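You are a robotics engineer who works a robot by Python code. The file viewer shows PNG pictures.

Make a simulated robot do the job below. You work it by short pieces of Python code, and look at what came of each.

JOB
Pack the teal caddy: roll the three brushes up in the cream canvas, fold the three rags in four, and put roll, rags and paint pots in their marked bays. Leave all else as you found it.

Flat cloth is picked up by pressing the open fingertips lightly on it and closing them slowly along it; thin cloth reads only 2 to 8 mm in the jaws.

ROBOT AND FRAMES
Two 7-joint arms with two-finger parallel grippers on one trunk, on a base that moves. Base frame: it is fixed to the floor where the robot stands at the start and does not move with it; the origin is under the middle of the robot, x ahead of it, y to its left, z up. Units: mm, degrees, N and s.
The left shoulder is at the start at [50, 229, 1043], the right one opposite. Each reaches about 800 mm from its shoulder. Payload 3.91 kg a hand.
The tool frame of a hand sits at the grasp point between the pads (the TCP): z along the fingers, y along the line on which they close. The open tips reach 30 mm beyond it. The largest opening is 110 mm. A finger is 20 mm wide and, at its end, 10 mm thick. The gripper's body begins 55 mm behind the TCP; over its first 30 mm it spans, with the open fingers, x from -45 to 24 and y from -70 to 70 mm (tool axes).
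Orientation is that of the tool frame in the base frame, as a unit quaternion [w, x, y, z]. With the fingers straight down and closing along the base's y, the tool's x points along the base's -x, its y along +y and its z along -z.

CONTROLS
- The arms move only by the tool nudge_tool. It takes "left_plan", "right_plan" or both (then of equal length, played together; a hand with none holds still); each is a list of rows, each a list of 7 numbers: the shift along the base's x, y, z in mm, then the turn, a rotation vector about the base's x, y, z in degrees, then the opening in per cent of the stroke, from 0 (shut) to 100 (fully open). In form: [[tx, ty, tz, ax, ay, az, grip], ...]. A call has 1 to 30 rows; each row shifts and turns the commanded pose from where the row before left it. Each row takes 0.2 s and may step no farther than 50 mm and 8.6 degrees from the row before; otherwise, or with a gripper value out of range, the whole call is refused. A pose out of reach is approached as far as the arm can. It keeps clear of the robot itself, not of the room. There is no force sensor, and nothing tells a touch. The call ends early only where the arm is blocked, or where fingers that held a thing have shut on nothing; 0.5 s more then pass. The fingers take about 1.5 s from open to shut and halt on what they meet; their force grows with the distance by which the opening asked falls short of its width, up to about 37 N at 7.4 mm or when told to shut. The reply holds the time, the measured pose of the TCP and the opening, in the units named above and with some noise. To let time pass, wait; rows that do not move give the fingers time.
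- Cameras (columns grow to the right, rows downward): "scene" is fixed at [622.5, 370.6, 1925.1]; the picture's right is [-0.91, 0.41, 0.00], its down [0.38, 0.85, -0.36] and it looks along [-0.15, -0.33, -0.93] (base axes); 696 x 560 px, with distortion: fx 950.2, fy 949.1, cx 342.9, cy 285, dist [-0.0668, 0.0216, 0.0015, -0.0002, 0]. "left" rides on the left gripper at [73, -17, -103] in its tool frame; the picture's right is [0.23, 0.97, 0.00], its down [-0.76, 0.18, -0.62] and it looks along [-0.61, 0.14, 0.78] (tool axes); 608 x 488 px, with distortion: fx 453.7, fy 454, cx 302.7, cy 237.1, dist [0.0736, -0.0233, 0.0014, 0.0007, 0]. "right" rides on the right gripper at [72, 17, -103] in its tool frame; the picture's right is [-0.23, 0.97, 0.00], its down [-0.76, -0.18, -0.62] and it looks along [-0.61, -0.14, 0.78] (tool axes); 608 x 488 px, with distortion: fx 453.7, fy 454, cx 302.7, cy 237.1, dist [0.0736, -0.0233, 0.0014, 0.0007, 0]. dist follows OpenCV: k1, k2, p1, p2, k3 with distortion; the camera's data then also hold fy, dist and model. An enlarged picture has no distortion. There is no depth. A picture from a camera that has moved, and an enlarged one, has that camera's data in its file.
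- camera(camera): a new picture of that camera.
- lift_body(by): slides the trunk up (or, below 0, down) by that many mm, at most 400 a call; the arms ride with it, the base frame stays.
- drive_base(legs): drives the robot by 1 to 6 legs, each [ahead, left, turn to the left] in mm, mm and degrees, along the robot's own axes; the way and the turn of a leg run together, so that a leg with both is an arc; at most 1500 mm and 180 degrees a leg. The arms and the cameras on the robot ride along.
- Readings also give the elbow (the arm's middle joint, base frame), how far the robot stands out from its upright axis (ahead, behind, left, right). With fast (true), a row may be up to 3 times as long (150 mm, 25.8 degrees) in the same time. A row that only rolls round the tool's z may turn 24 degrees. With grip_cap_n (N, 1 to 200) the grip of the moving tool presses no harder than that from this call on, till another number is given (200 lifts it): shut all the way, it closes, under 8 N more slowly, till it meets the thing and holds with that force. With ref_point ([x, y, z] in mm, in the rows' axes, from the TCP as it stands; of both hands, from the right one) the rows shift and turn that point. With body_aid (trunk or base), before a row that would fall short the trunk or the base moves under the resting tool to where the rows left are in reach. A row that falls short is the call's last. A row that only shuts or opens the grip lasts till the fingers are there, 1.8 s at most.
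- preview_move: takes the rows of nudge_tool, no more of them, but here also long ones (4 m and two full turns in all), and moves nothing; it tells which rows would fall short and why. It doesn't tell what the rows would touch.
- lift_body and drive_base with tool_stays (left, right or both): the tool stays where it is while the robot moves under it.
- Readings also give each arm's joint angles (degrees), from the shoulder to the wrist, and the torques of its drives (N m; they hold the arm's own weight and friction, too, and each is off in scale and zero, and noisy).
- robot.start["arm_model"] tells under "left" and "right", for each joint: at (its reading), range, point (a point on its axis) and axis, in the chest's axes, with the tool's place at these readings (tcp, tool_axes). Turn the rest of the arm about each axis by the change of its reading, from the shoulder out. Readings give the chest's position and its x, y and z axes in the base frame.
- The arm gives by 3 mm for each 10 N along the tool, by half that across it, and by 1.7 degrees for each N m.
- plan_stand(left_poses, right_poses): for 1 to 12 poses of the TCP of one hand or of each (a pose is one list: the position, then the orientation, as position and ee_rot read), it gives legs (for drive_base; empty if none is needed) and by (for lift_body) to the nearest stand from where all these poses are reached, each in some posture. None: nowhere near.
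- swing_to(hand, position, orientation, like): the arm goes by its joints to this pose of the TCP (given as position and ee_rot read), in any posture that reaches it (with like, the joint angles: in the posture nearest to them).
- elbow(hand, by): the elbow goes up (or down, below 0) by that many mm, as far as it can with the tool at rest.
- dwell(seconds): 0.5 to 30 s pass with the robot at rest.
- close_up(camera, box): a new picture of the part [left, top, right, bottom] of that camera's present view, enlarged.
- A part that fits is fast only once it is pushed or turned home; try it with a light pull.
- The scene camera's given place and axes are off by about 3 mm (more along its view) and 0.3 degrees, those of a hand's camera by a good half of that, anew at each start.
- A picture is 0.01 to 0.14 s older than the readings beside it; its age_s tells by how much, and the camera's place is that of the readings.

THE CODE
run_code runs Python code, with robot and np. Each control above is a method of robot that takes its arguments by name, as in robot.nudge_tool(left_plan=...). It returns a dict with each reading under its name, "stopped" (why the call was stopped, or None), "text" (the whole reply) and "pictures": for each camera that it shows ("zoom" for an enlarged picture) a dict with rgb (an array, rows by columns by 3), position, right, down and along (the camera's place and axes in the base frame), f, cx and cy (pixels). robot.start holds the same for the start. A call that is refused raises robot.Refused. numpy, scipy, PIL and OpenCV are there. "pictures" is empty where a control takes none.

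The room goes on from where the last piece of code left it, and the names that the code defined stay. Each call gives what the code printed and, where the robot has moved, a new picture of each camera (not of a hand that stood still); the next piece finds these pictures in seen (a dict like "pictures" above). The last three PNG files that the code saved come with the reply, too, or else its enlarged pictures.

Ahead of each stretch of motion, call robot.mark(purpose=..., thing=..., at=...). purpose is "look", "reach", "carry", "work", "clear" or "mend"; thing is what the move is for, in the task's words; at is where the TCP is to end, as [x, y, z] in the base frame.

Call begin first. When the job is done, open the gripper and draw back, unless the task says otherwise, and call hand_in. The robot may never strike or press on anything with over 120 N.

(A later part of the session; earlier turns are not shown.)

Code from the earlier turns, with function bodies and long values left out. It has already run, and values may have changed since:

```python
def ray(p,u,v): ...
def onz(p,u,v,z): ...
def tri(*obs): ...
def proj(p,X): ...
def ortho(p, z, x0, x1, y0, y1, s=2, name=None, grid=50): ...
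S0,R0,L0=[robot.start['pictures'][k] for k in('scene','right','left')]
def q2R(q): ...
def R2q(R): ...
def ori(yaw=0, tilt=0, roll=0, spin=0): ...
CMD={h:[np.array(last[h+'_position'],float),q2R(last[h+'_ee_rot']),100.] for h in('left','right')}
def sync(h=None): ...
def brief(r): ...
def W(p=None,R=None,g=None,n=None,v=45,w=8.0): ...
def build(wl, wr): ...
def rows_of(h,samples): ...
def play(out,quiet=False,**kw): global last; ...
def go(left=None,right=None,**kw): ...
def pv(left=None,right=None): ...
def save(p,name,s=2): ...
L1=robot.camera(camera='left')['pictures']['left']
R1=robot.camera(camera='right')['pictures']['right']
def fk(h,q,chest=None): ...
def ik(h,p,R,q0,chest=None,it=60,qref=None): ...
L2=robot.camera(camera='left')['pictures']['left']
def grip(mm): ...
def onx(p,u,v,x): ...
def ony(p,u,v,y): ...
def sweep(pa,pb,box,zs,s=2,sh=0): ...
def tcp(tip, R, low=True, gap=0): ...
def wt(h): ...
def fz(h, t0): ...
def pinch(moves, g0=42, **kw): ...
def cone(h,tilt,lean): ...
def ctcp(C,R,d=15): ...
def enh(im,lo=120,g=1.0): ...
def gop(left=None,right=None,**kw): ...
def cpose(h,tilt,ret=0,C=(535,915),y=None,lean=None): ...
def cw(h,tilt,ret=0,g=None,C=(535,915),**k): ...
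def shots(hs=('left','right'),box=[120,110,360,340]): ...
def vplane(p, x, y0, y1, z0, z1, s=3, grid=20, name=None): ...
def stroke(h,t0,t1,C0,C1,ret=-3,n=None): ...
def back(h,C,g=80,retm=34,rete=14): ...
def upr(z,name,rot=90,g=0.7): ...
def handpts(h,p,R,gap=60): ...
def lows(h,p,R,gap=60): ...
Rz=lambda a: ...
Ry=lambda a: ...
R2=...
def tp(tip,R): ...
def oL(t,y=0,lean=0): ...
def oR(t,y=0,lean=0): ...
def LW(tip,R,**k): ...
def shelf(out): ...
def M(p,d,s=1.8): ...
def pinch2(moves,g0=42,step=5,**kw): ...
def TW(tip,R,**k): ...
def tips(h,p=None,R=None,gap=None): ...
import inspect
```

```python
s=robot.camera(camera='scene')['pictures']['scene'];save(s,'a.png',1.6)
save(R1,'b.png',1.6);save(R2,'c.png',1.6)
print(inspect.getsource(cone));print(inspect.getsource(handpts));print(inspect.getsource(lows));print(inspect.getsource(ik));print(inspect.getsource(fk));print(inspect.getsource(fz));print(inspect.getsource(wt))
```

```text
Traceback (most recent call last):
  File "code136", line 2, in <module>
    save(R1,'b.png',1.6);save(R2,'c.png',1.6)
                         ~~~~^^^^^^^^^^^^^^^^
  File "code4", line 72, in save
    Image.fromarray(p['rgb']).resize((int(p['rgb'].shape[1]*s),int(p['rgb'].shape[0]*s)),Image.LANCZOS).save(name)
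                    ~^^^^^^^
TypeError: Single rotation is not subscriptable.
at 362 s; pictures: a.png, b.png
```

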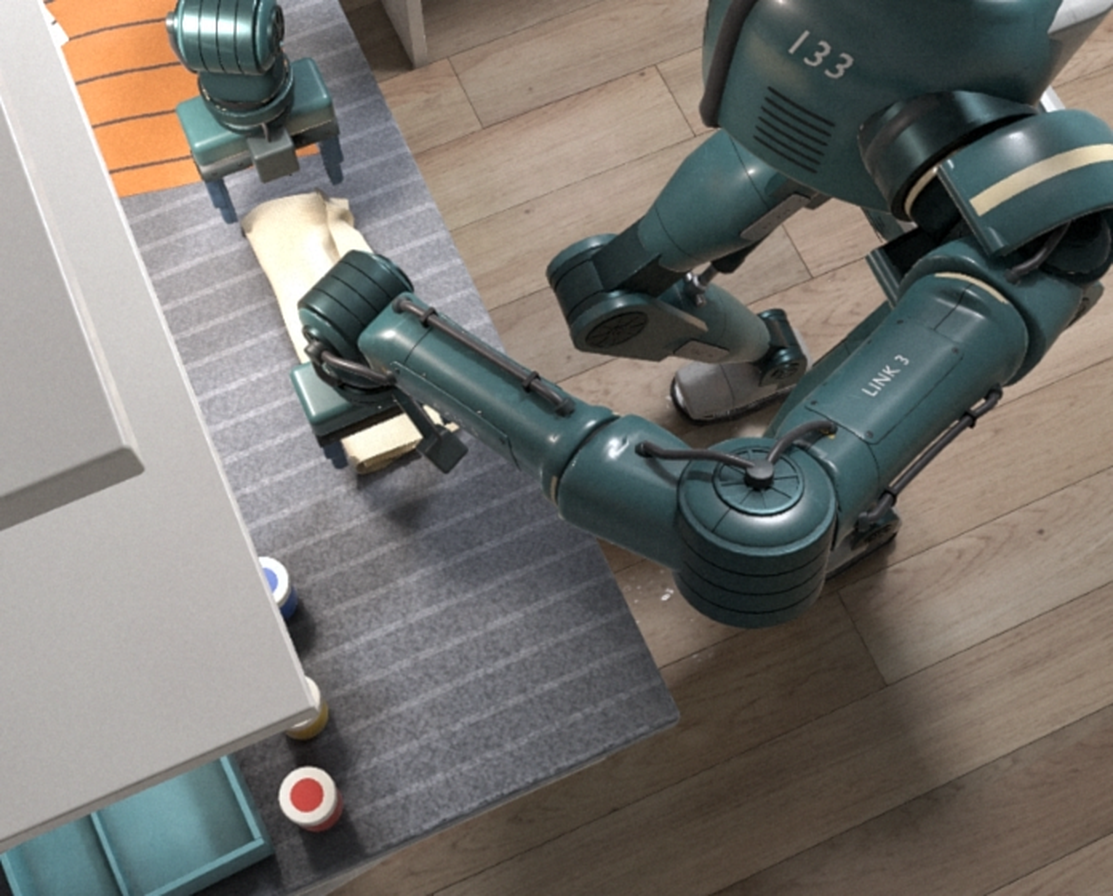

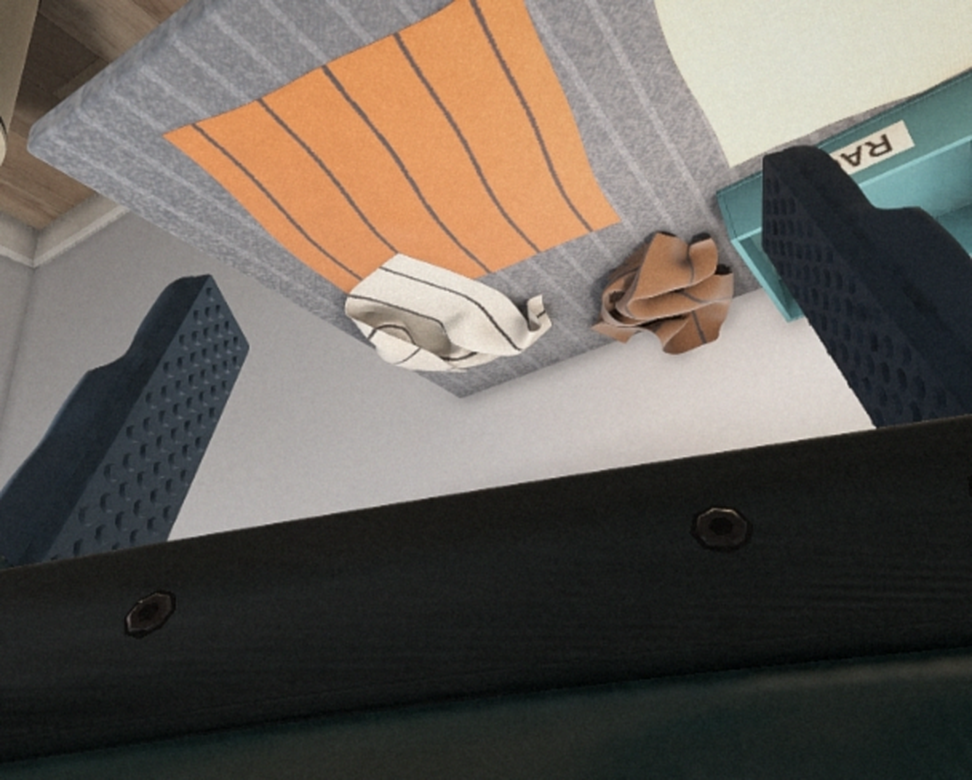

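```python
save(L1,'a.png',1.6);save(L2,'b.png',1.6);save(S0,'c.png',1.6)
```

```text
at 362 s; pictures: a.png, b.png, c.png
```

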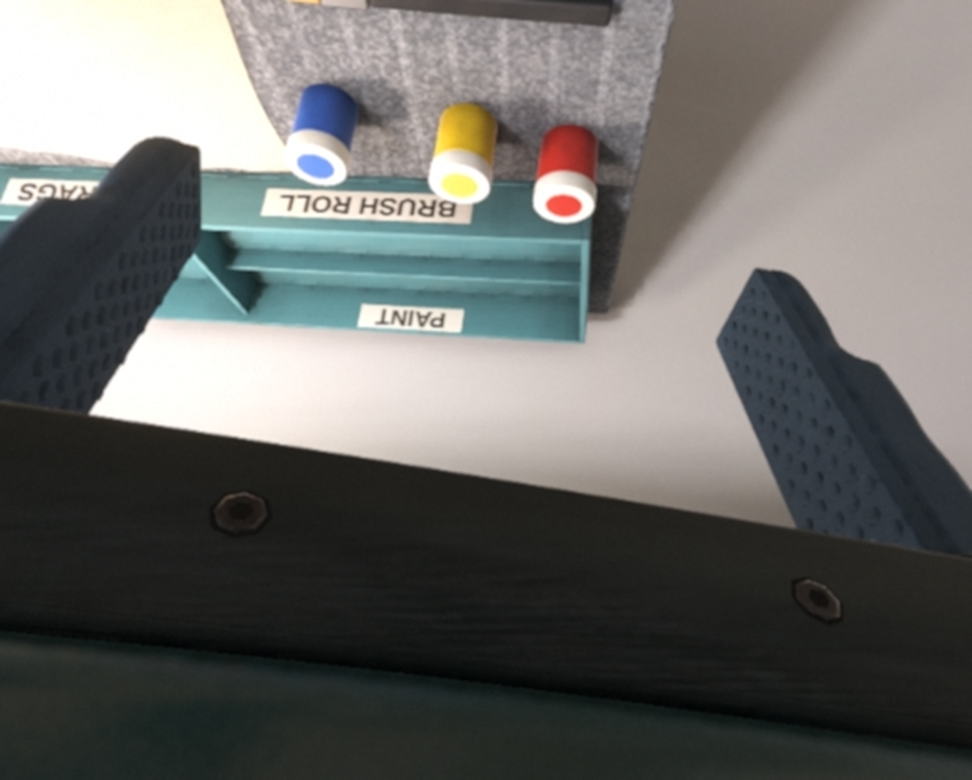

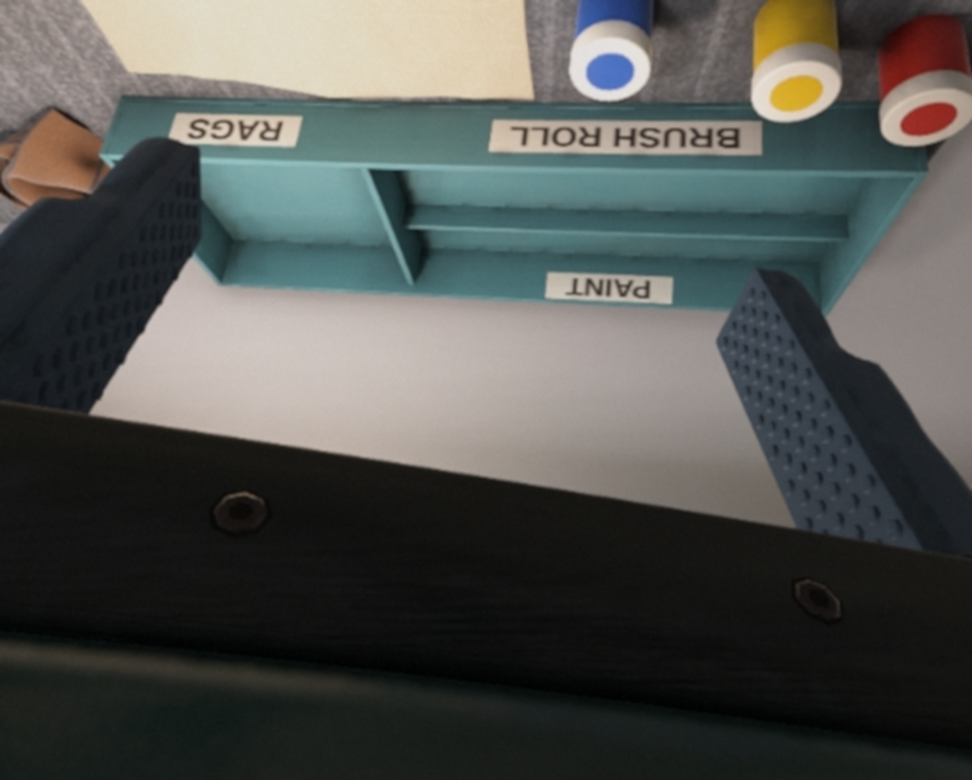

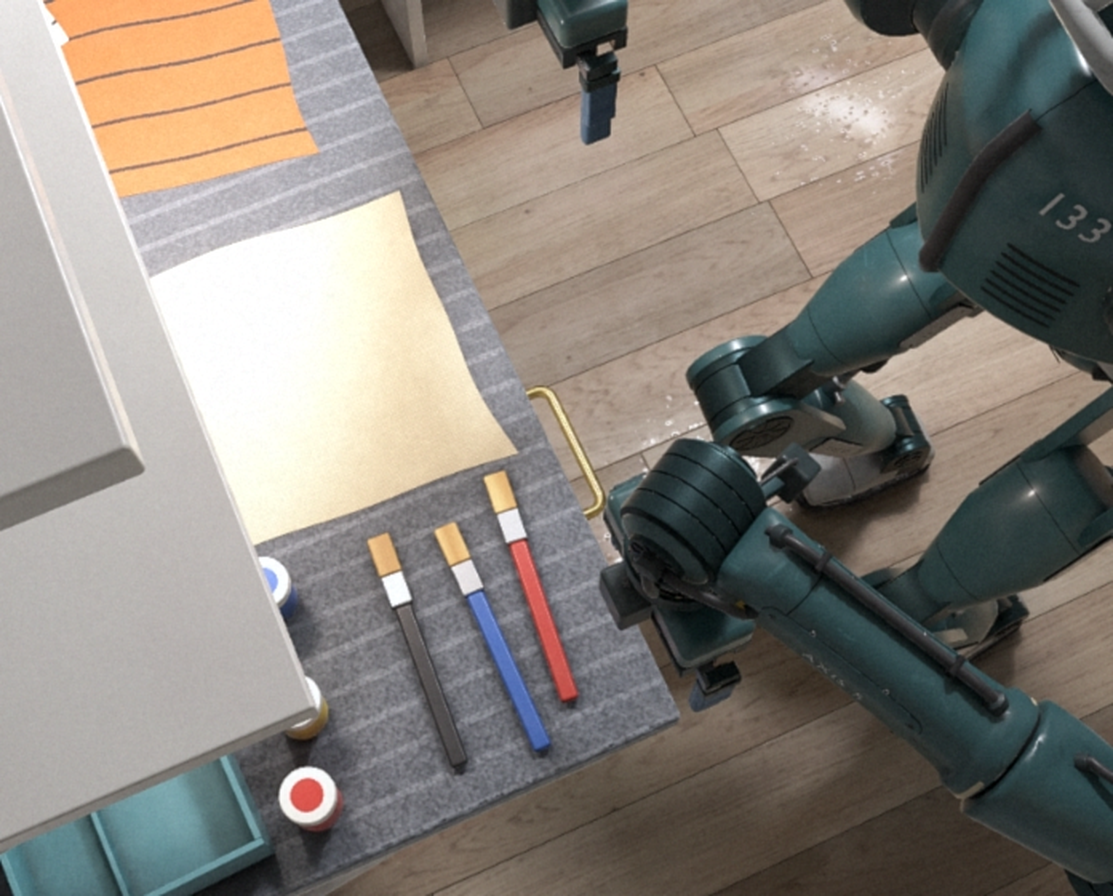

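```python
robot.mark(purpose='reach',thing='brush roll',at=[557,-83,834])
go([W((557,-83,845),n=1),W((557,-83,834),n=2)],[W((561,-321,842),n=1),W((561,-321,831),n=2)],quiet=True)
go([W((557,-85,834),g=grip(44),n=5)],[W((561,-319,831),g=grip(44),n=5)],grip_cap_n=8)
P=shots(['left','right'],[120,90,340,320])
```

```text
t 366.3 stopped None
 left [557.3, -85.3, 834.5] (cmd [557.0, -85.0, 834.0], ang err 0.2) gap 41.8 J [107, 24, -116, 95, 104, -71, -25] elbow [419.9, 164.9, 1118.0]
 right [560.8, -319.2, 831.8] (cmd [561.0, -319.0, 831.0], ang err 0.4) gap 42.8 J [102, 34, -110, 98, 98, -76, -29] elbow [401.1, -564.0, 1091.9]
 base [88.9, -173.8, -0.1] chest [89.9, -175.2, 1041.5]
at 366 s; pictures: scene, right, left, a.png, b.png, c.png
```

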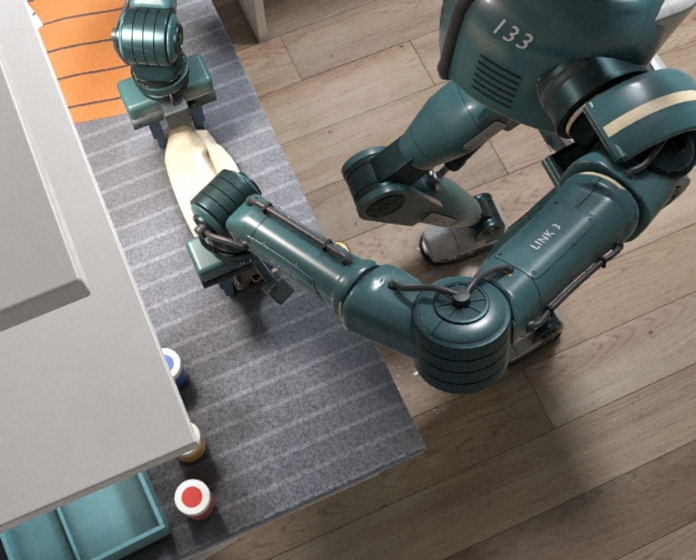

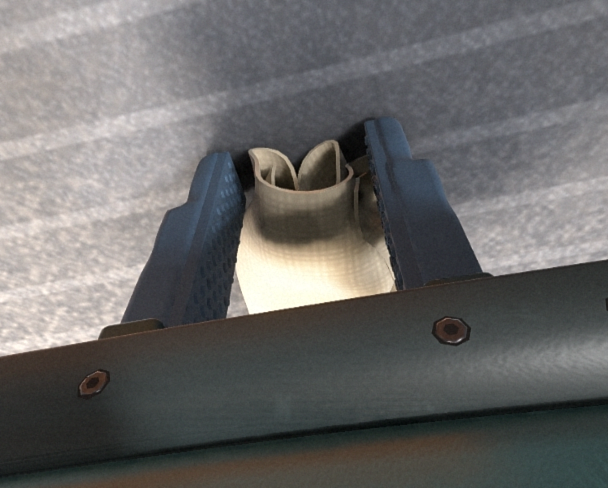

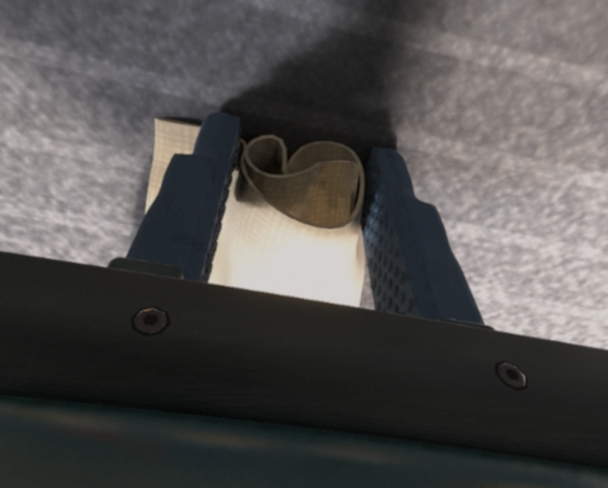

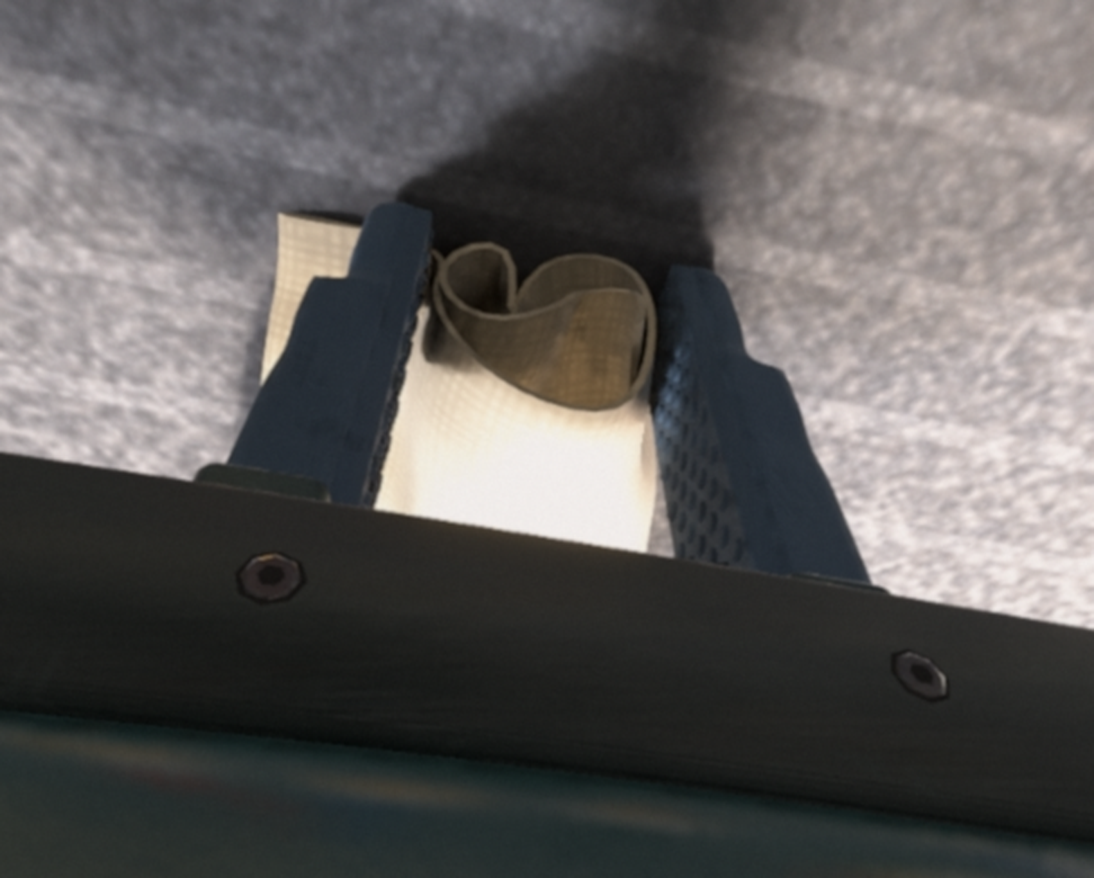

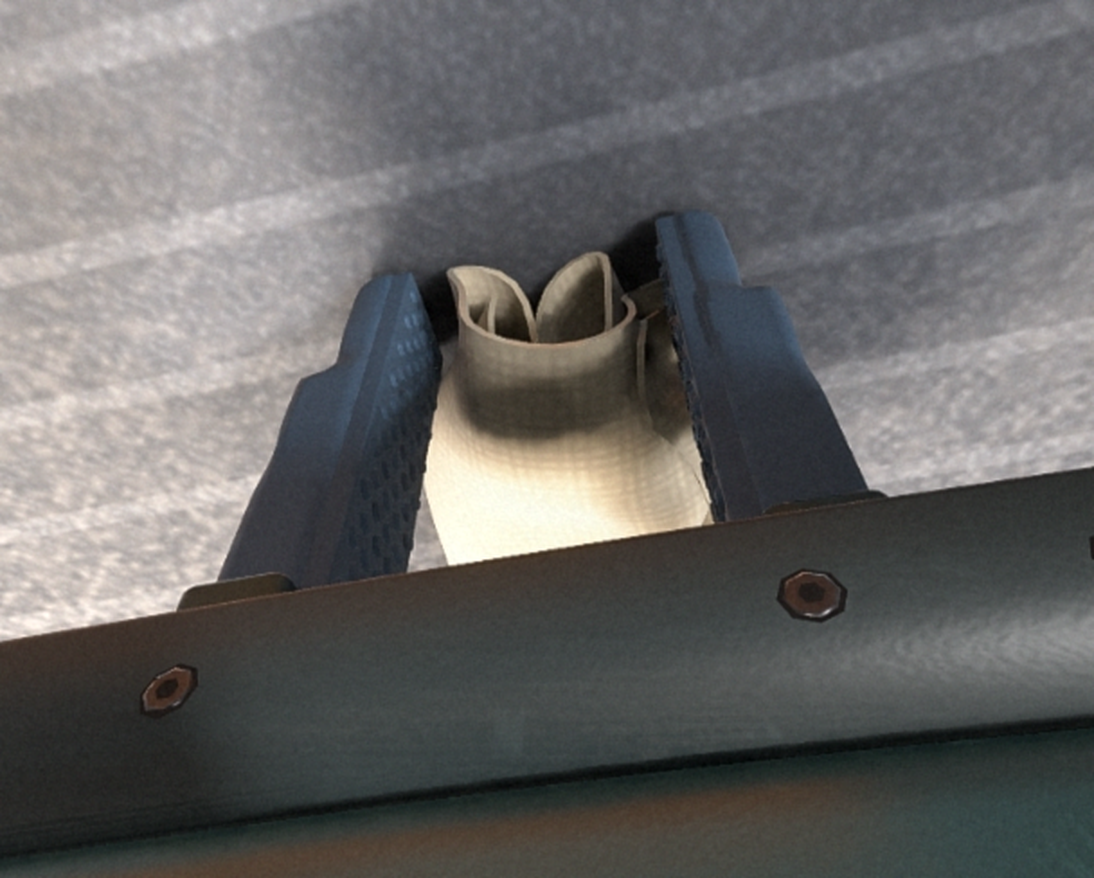

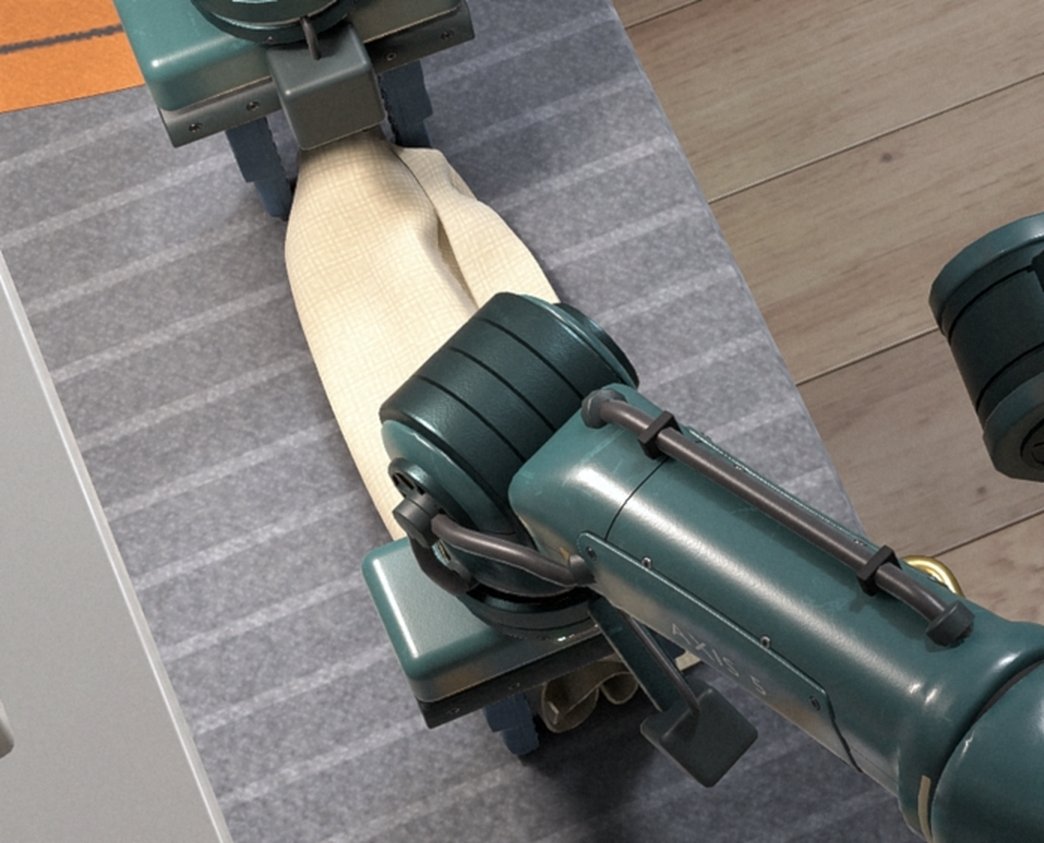

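```python
go([W((557,-90,834),g=grip(20),n=5)],[W((561,-316,831),g=grip(20),n=4)],grip_cap_n=8)
P=shots(['left','right'],[120,90,340,320])
```

```text
t 370.0 stopped None
 left [557.5, -89.6, 834.9] (cmd [557.0, -90.0, 834.0], ang err 0.4) gap 20.7 J [107, 24, -115, 95, 105, -72, -25] elbow [421.9, 161.0, 1117.1]
 right [560.9, -316.5, 831.7] (cmd [561.0, -316.0, 831.0], ang err 0.2) gap 18.4 J [102, 34, -110, 98, 98, -76, -29] elbow [402.9, -562.1, 1092.0]
 base [88.9, -173.8, -0.1] chest [89.8, -175.2, 1041.5]
at 370 s; pictures: scene, right, left, a.png, b.png, c.png
```

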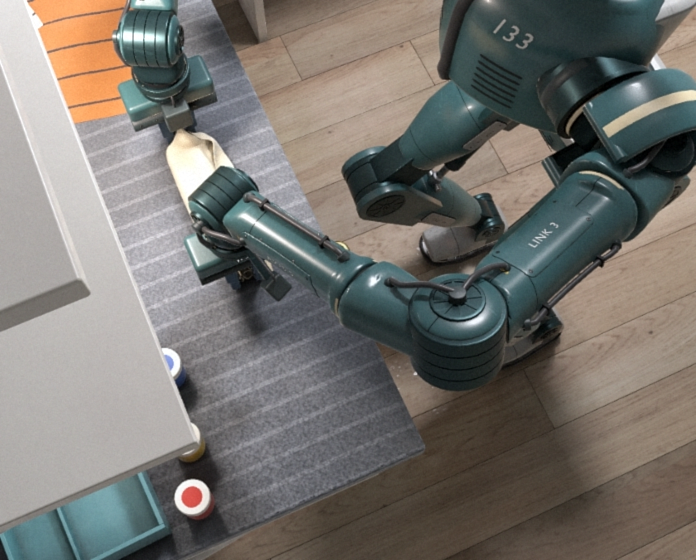

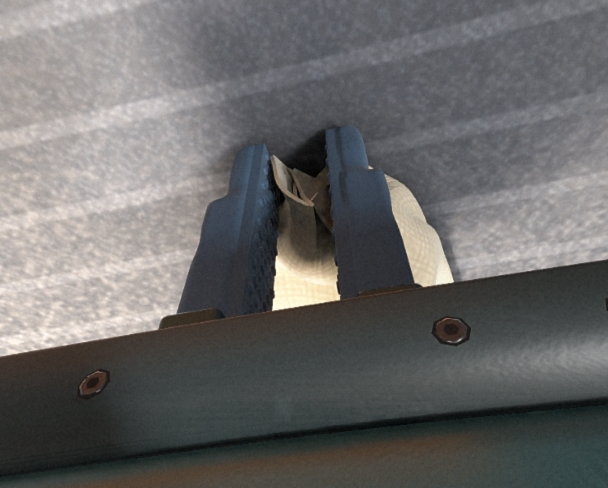

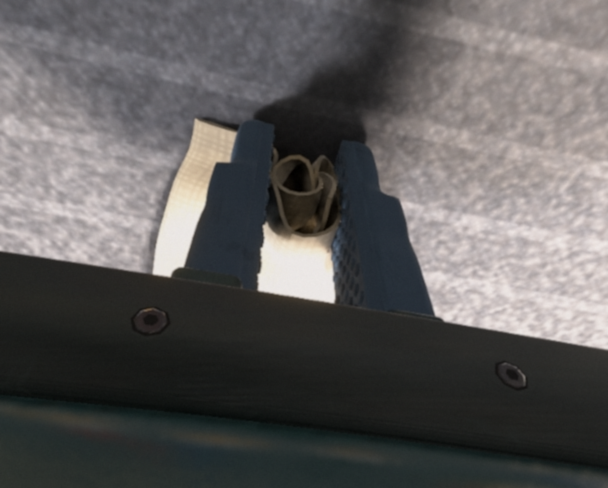

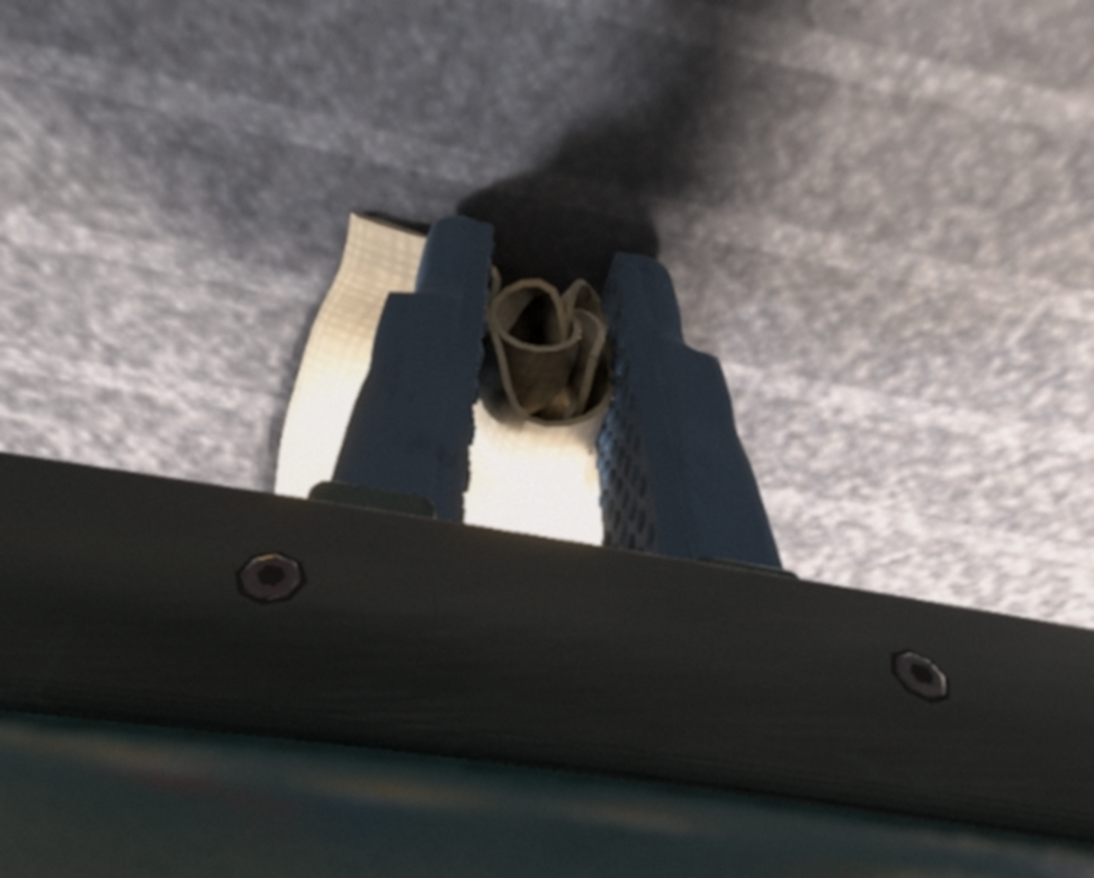

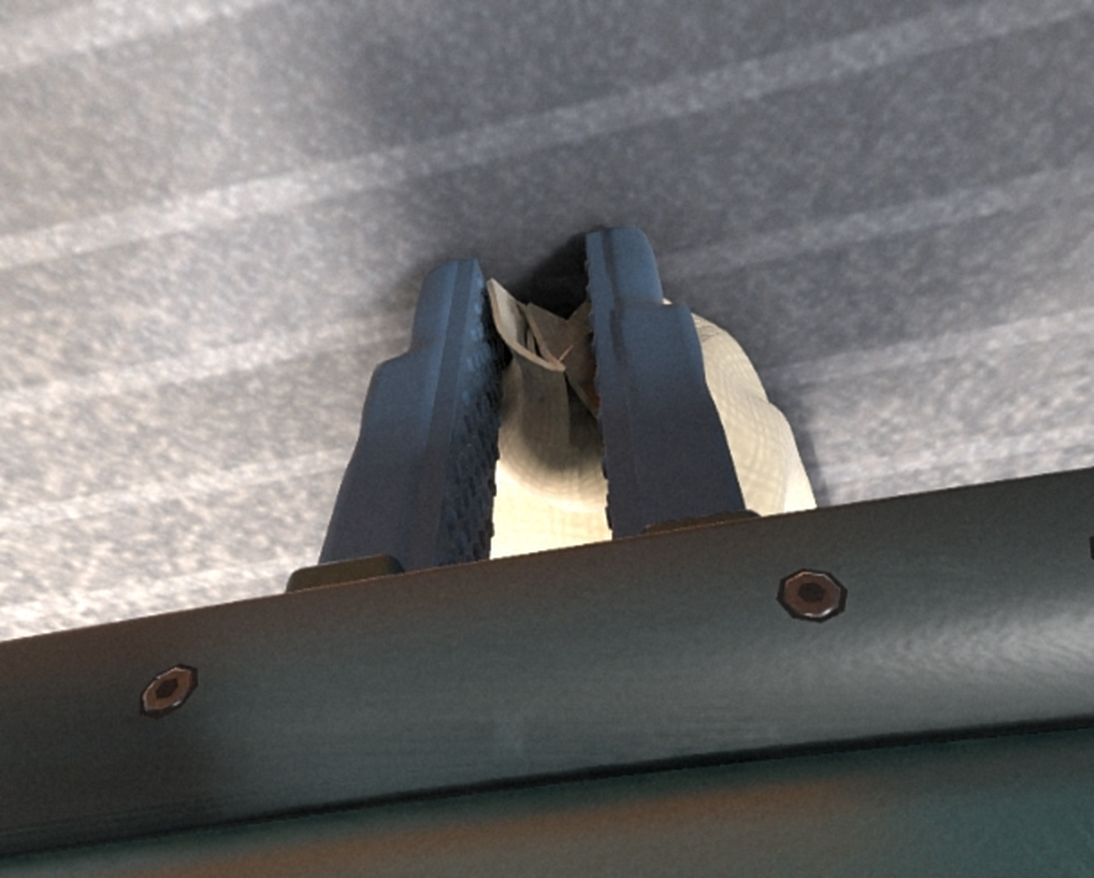

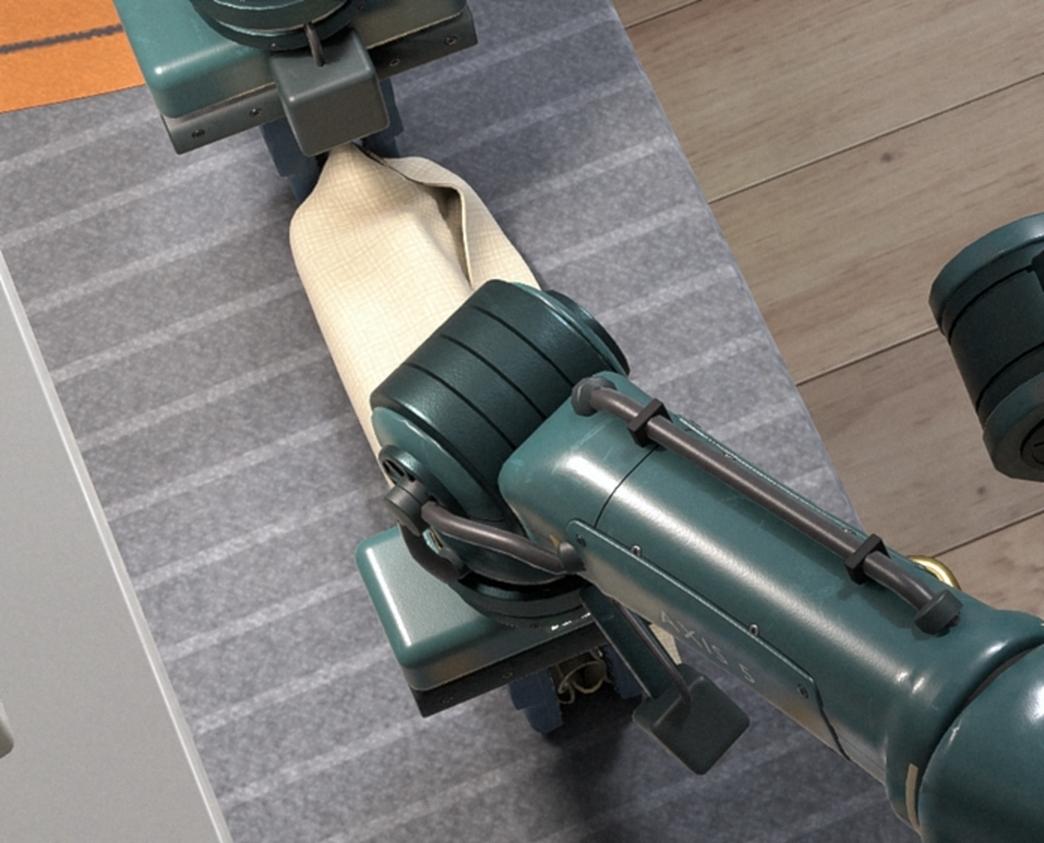

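```python
go([W((557,-92,834),g=0,n=1)],[W((561,-314.5,831),g=0,n=1)],grip_cap_n=8)
P=shots(['left','right'],[120,90,340,320])
```

```text
t 371.5 stopped None
 left [557.4, -90.5, 834.6] (cmd [557.0, -92.0, 834.0], ang err 0.2) gap 15.6 J [107, 24, -115, 95, 104, -71, -24] elbow [421.9, 161.0, 1117.1]
 right [560.7, -315.8, 831.9] (cmd [561.0, -314.5, 831.0], ang err 0.3) gap 13.9 J [102, 34, -110, 98, 98, -76, -29] elbow [403.1, -561.1, 1092.1]
 base [88.9, -173.9, -0.1] chest [89.7, -175.1, 1041.5]
at 372 s; pictures: scene, right, left, a.png, b.png, c.png
```

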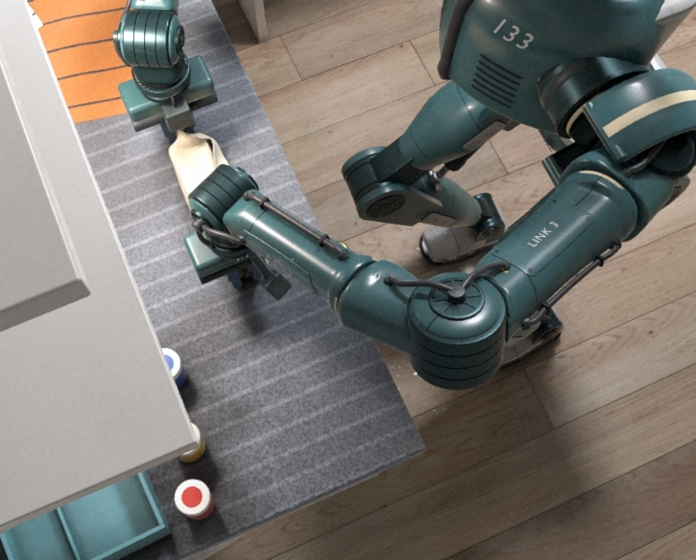

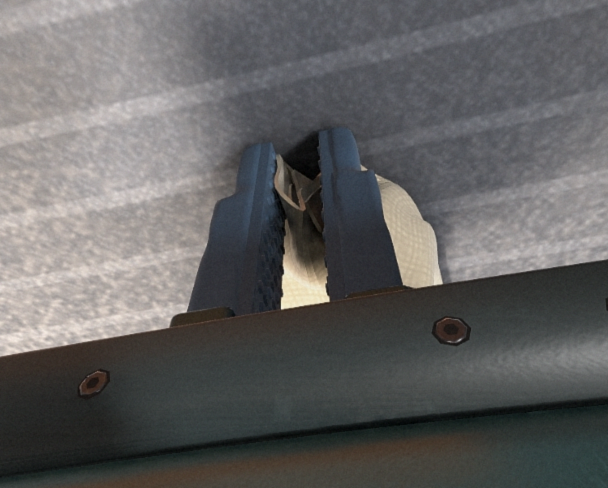

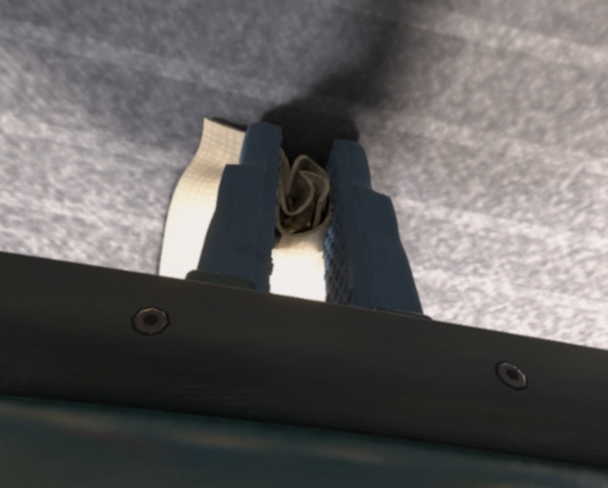

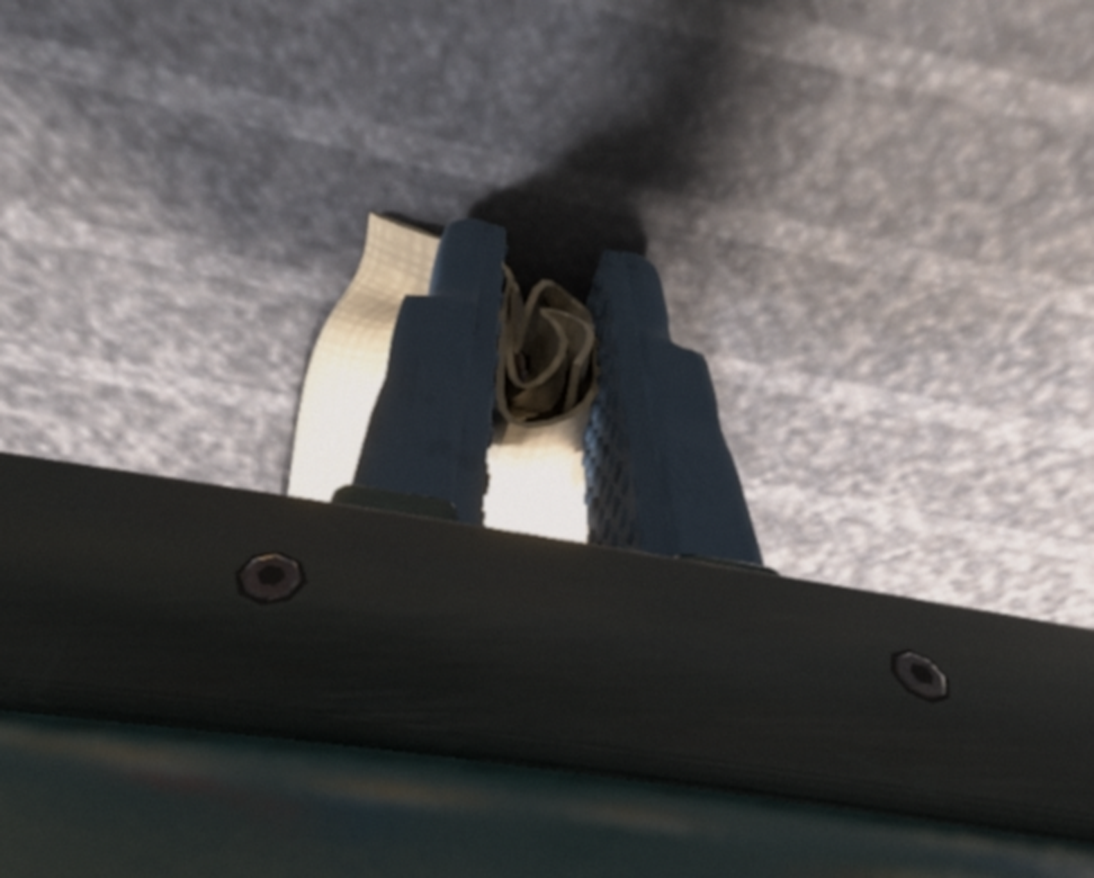

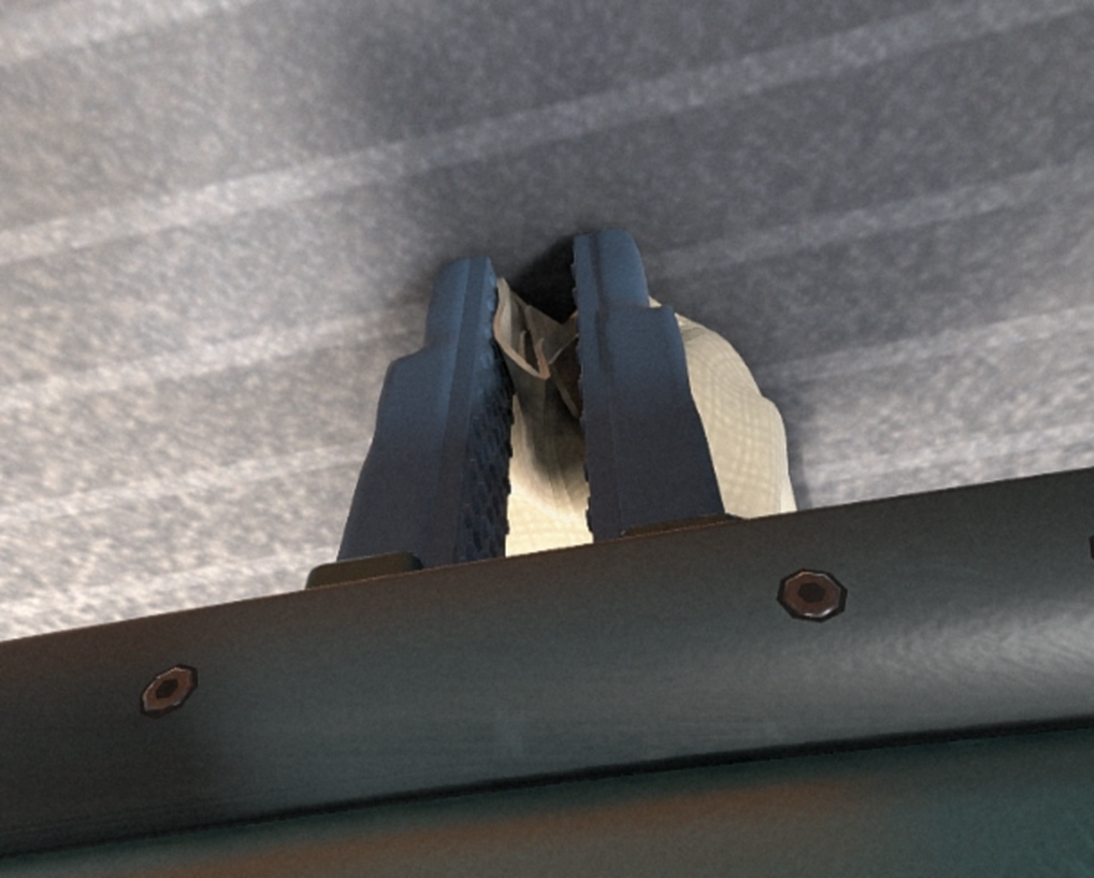

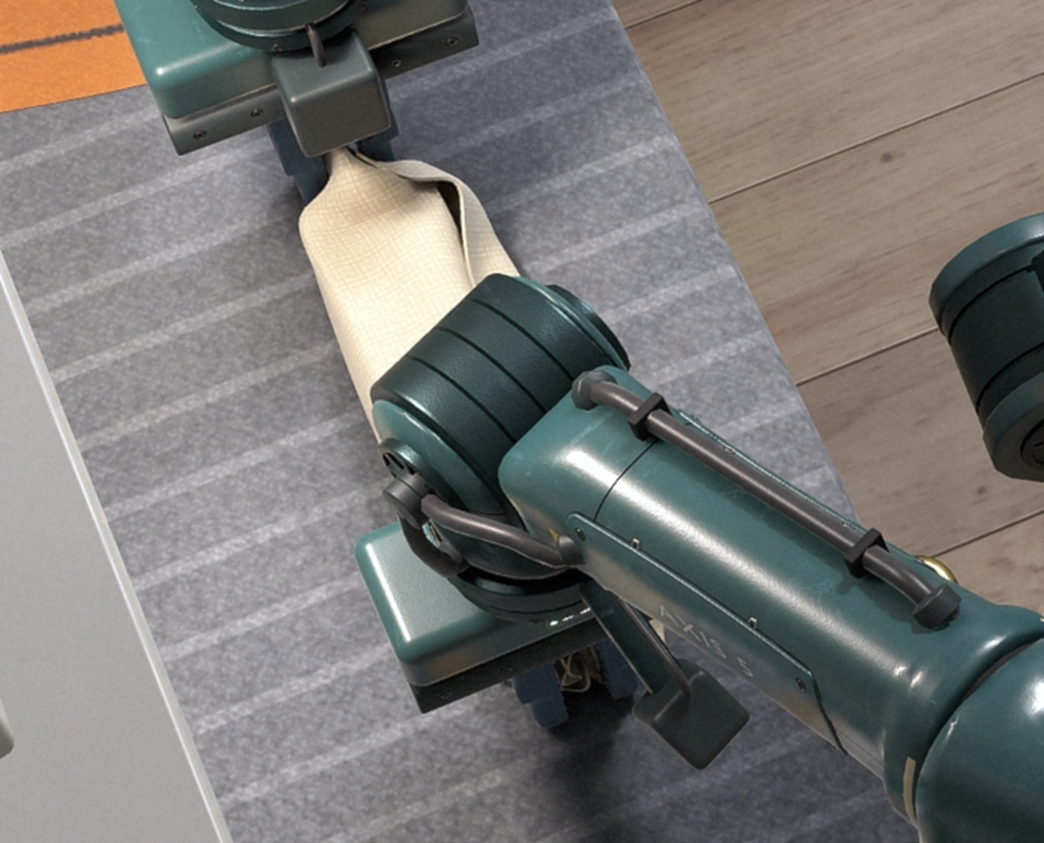

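```python
robot.mark(purpose='carry',thing='brush roll',at=[557,-92,865])
go([W((557,-92,839),n=3),W((557,-92,865),n=4)],[W((561,-314.5,836),n=3),W((561,-314.5,862),n=4)],grip_cap_n=10)
P=shots(['left','right'],[120,90,340,320])
```

```text
t 373.5 stopped None
 left [557.2, -90.6, 864.6] (cmd [557.0, -92.0, 865.0], ang err 0.3) gap 13.9 J [110, 24, -114, 95, 107, -74, -25] elbow [415.9, 163.1, 1133.0]
 right [561.2, -315.2, 861.8] (cmd [561.0, -314.5, 862.0], ang err 0.5) gap 12.9 J [105, 34, -108, 98, 101, -79, -29] elbow [399.1, -563.0, 1104.0]
 base [88.9, -173.8, -0.1] chest [90.0, -175.2, 1042.2]
at 374 s; pictures: scene, right, left, a.png, b.png, c.png
```

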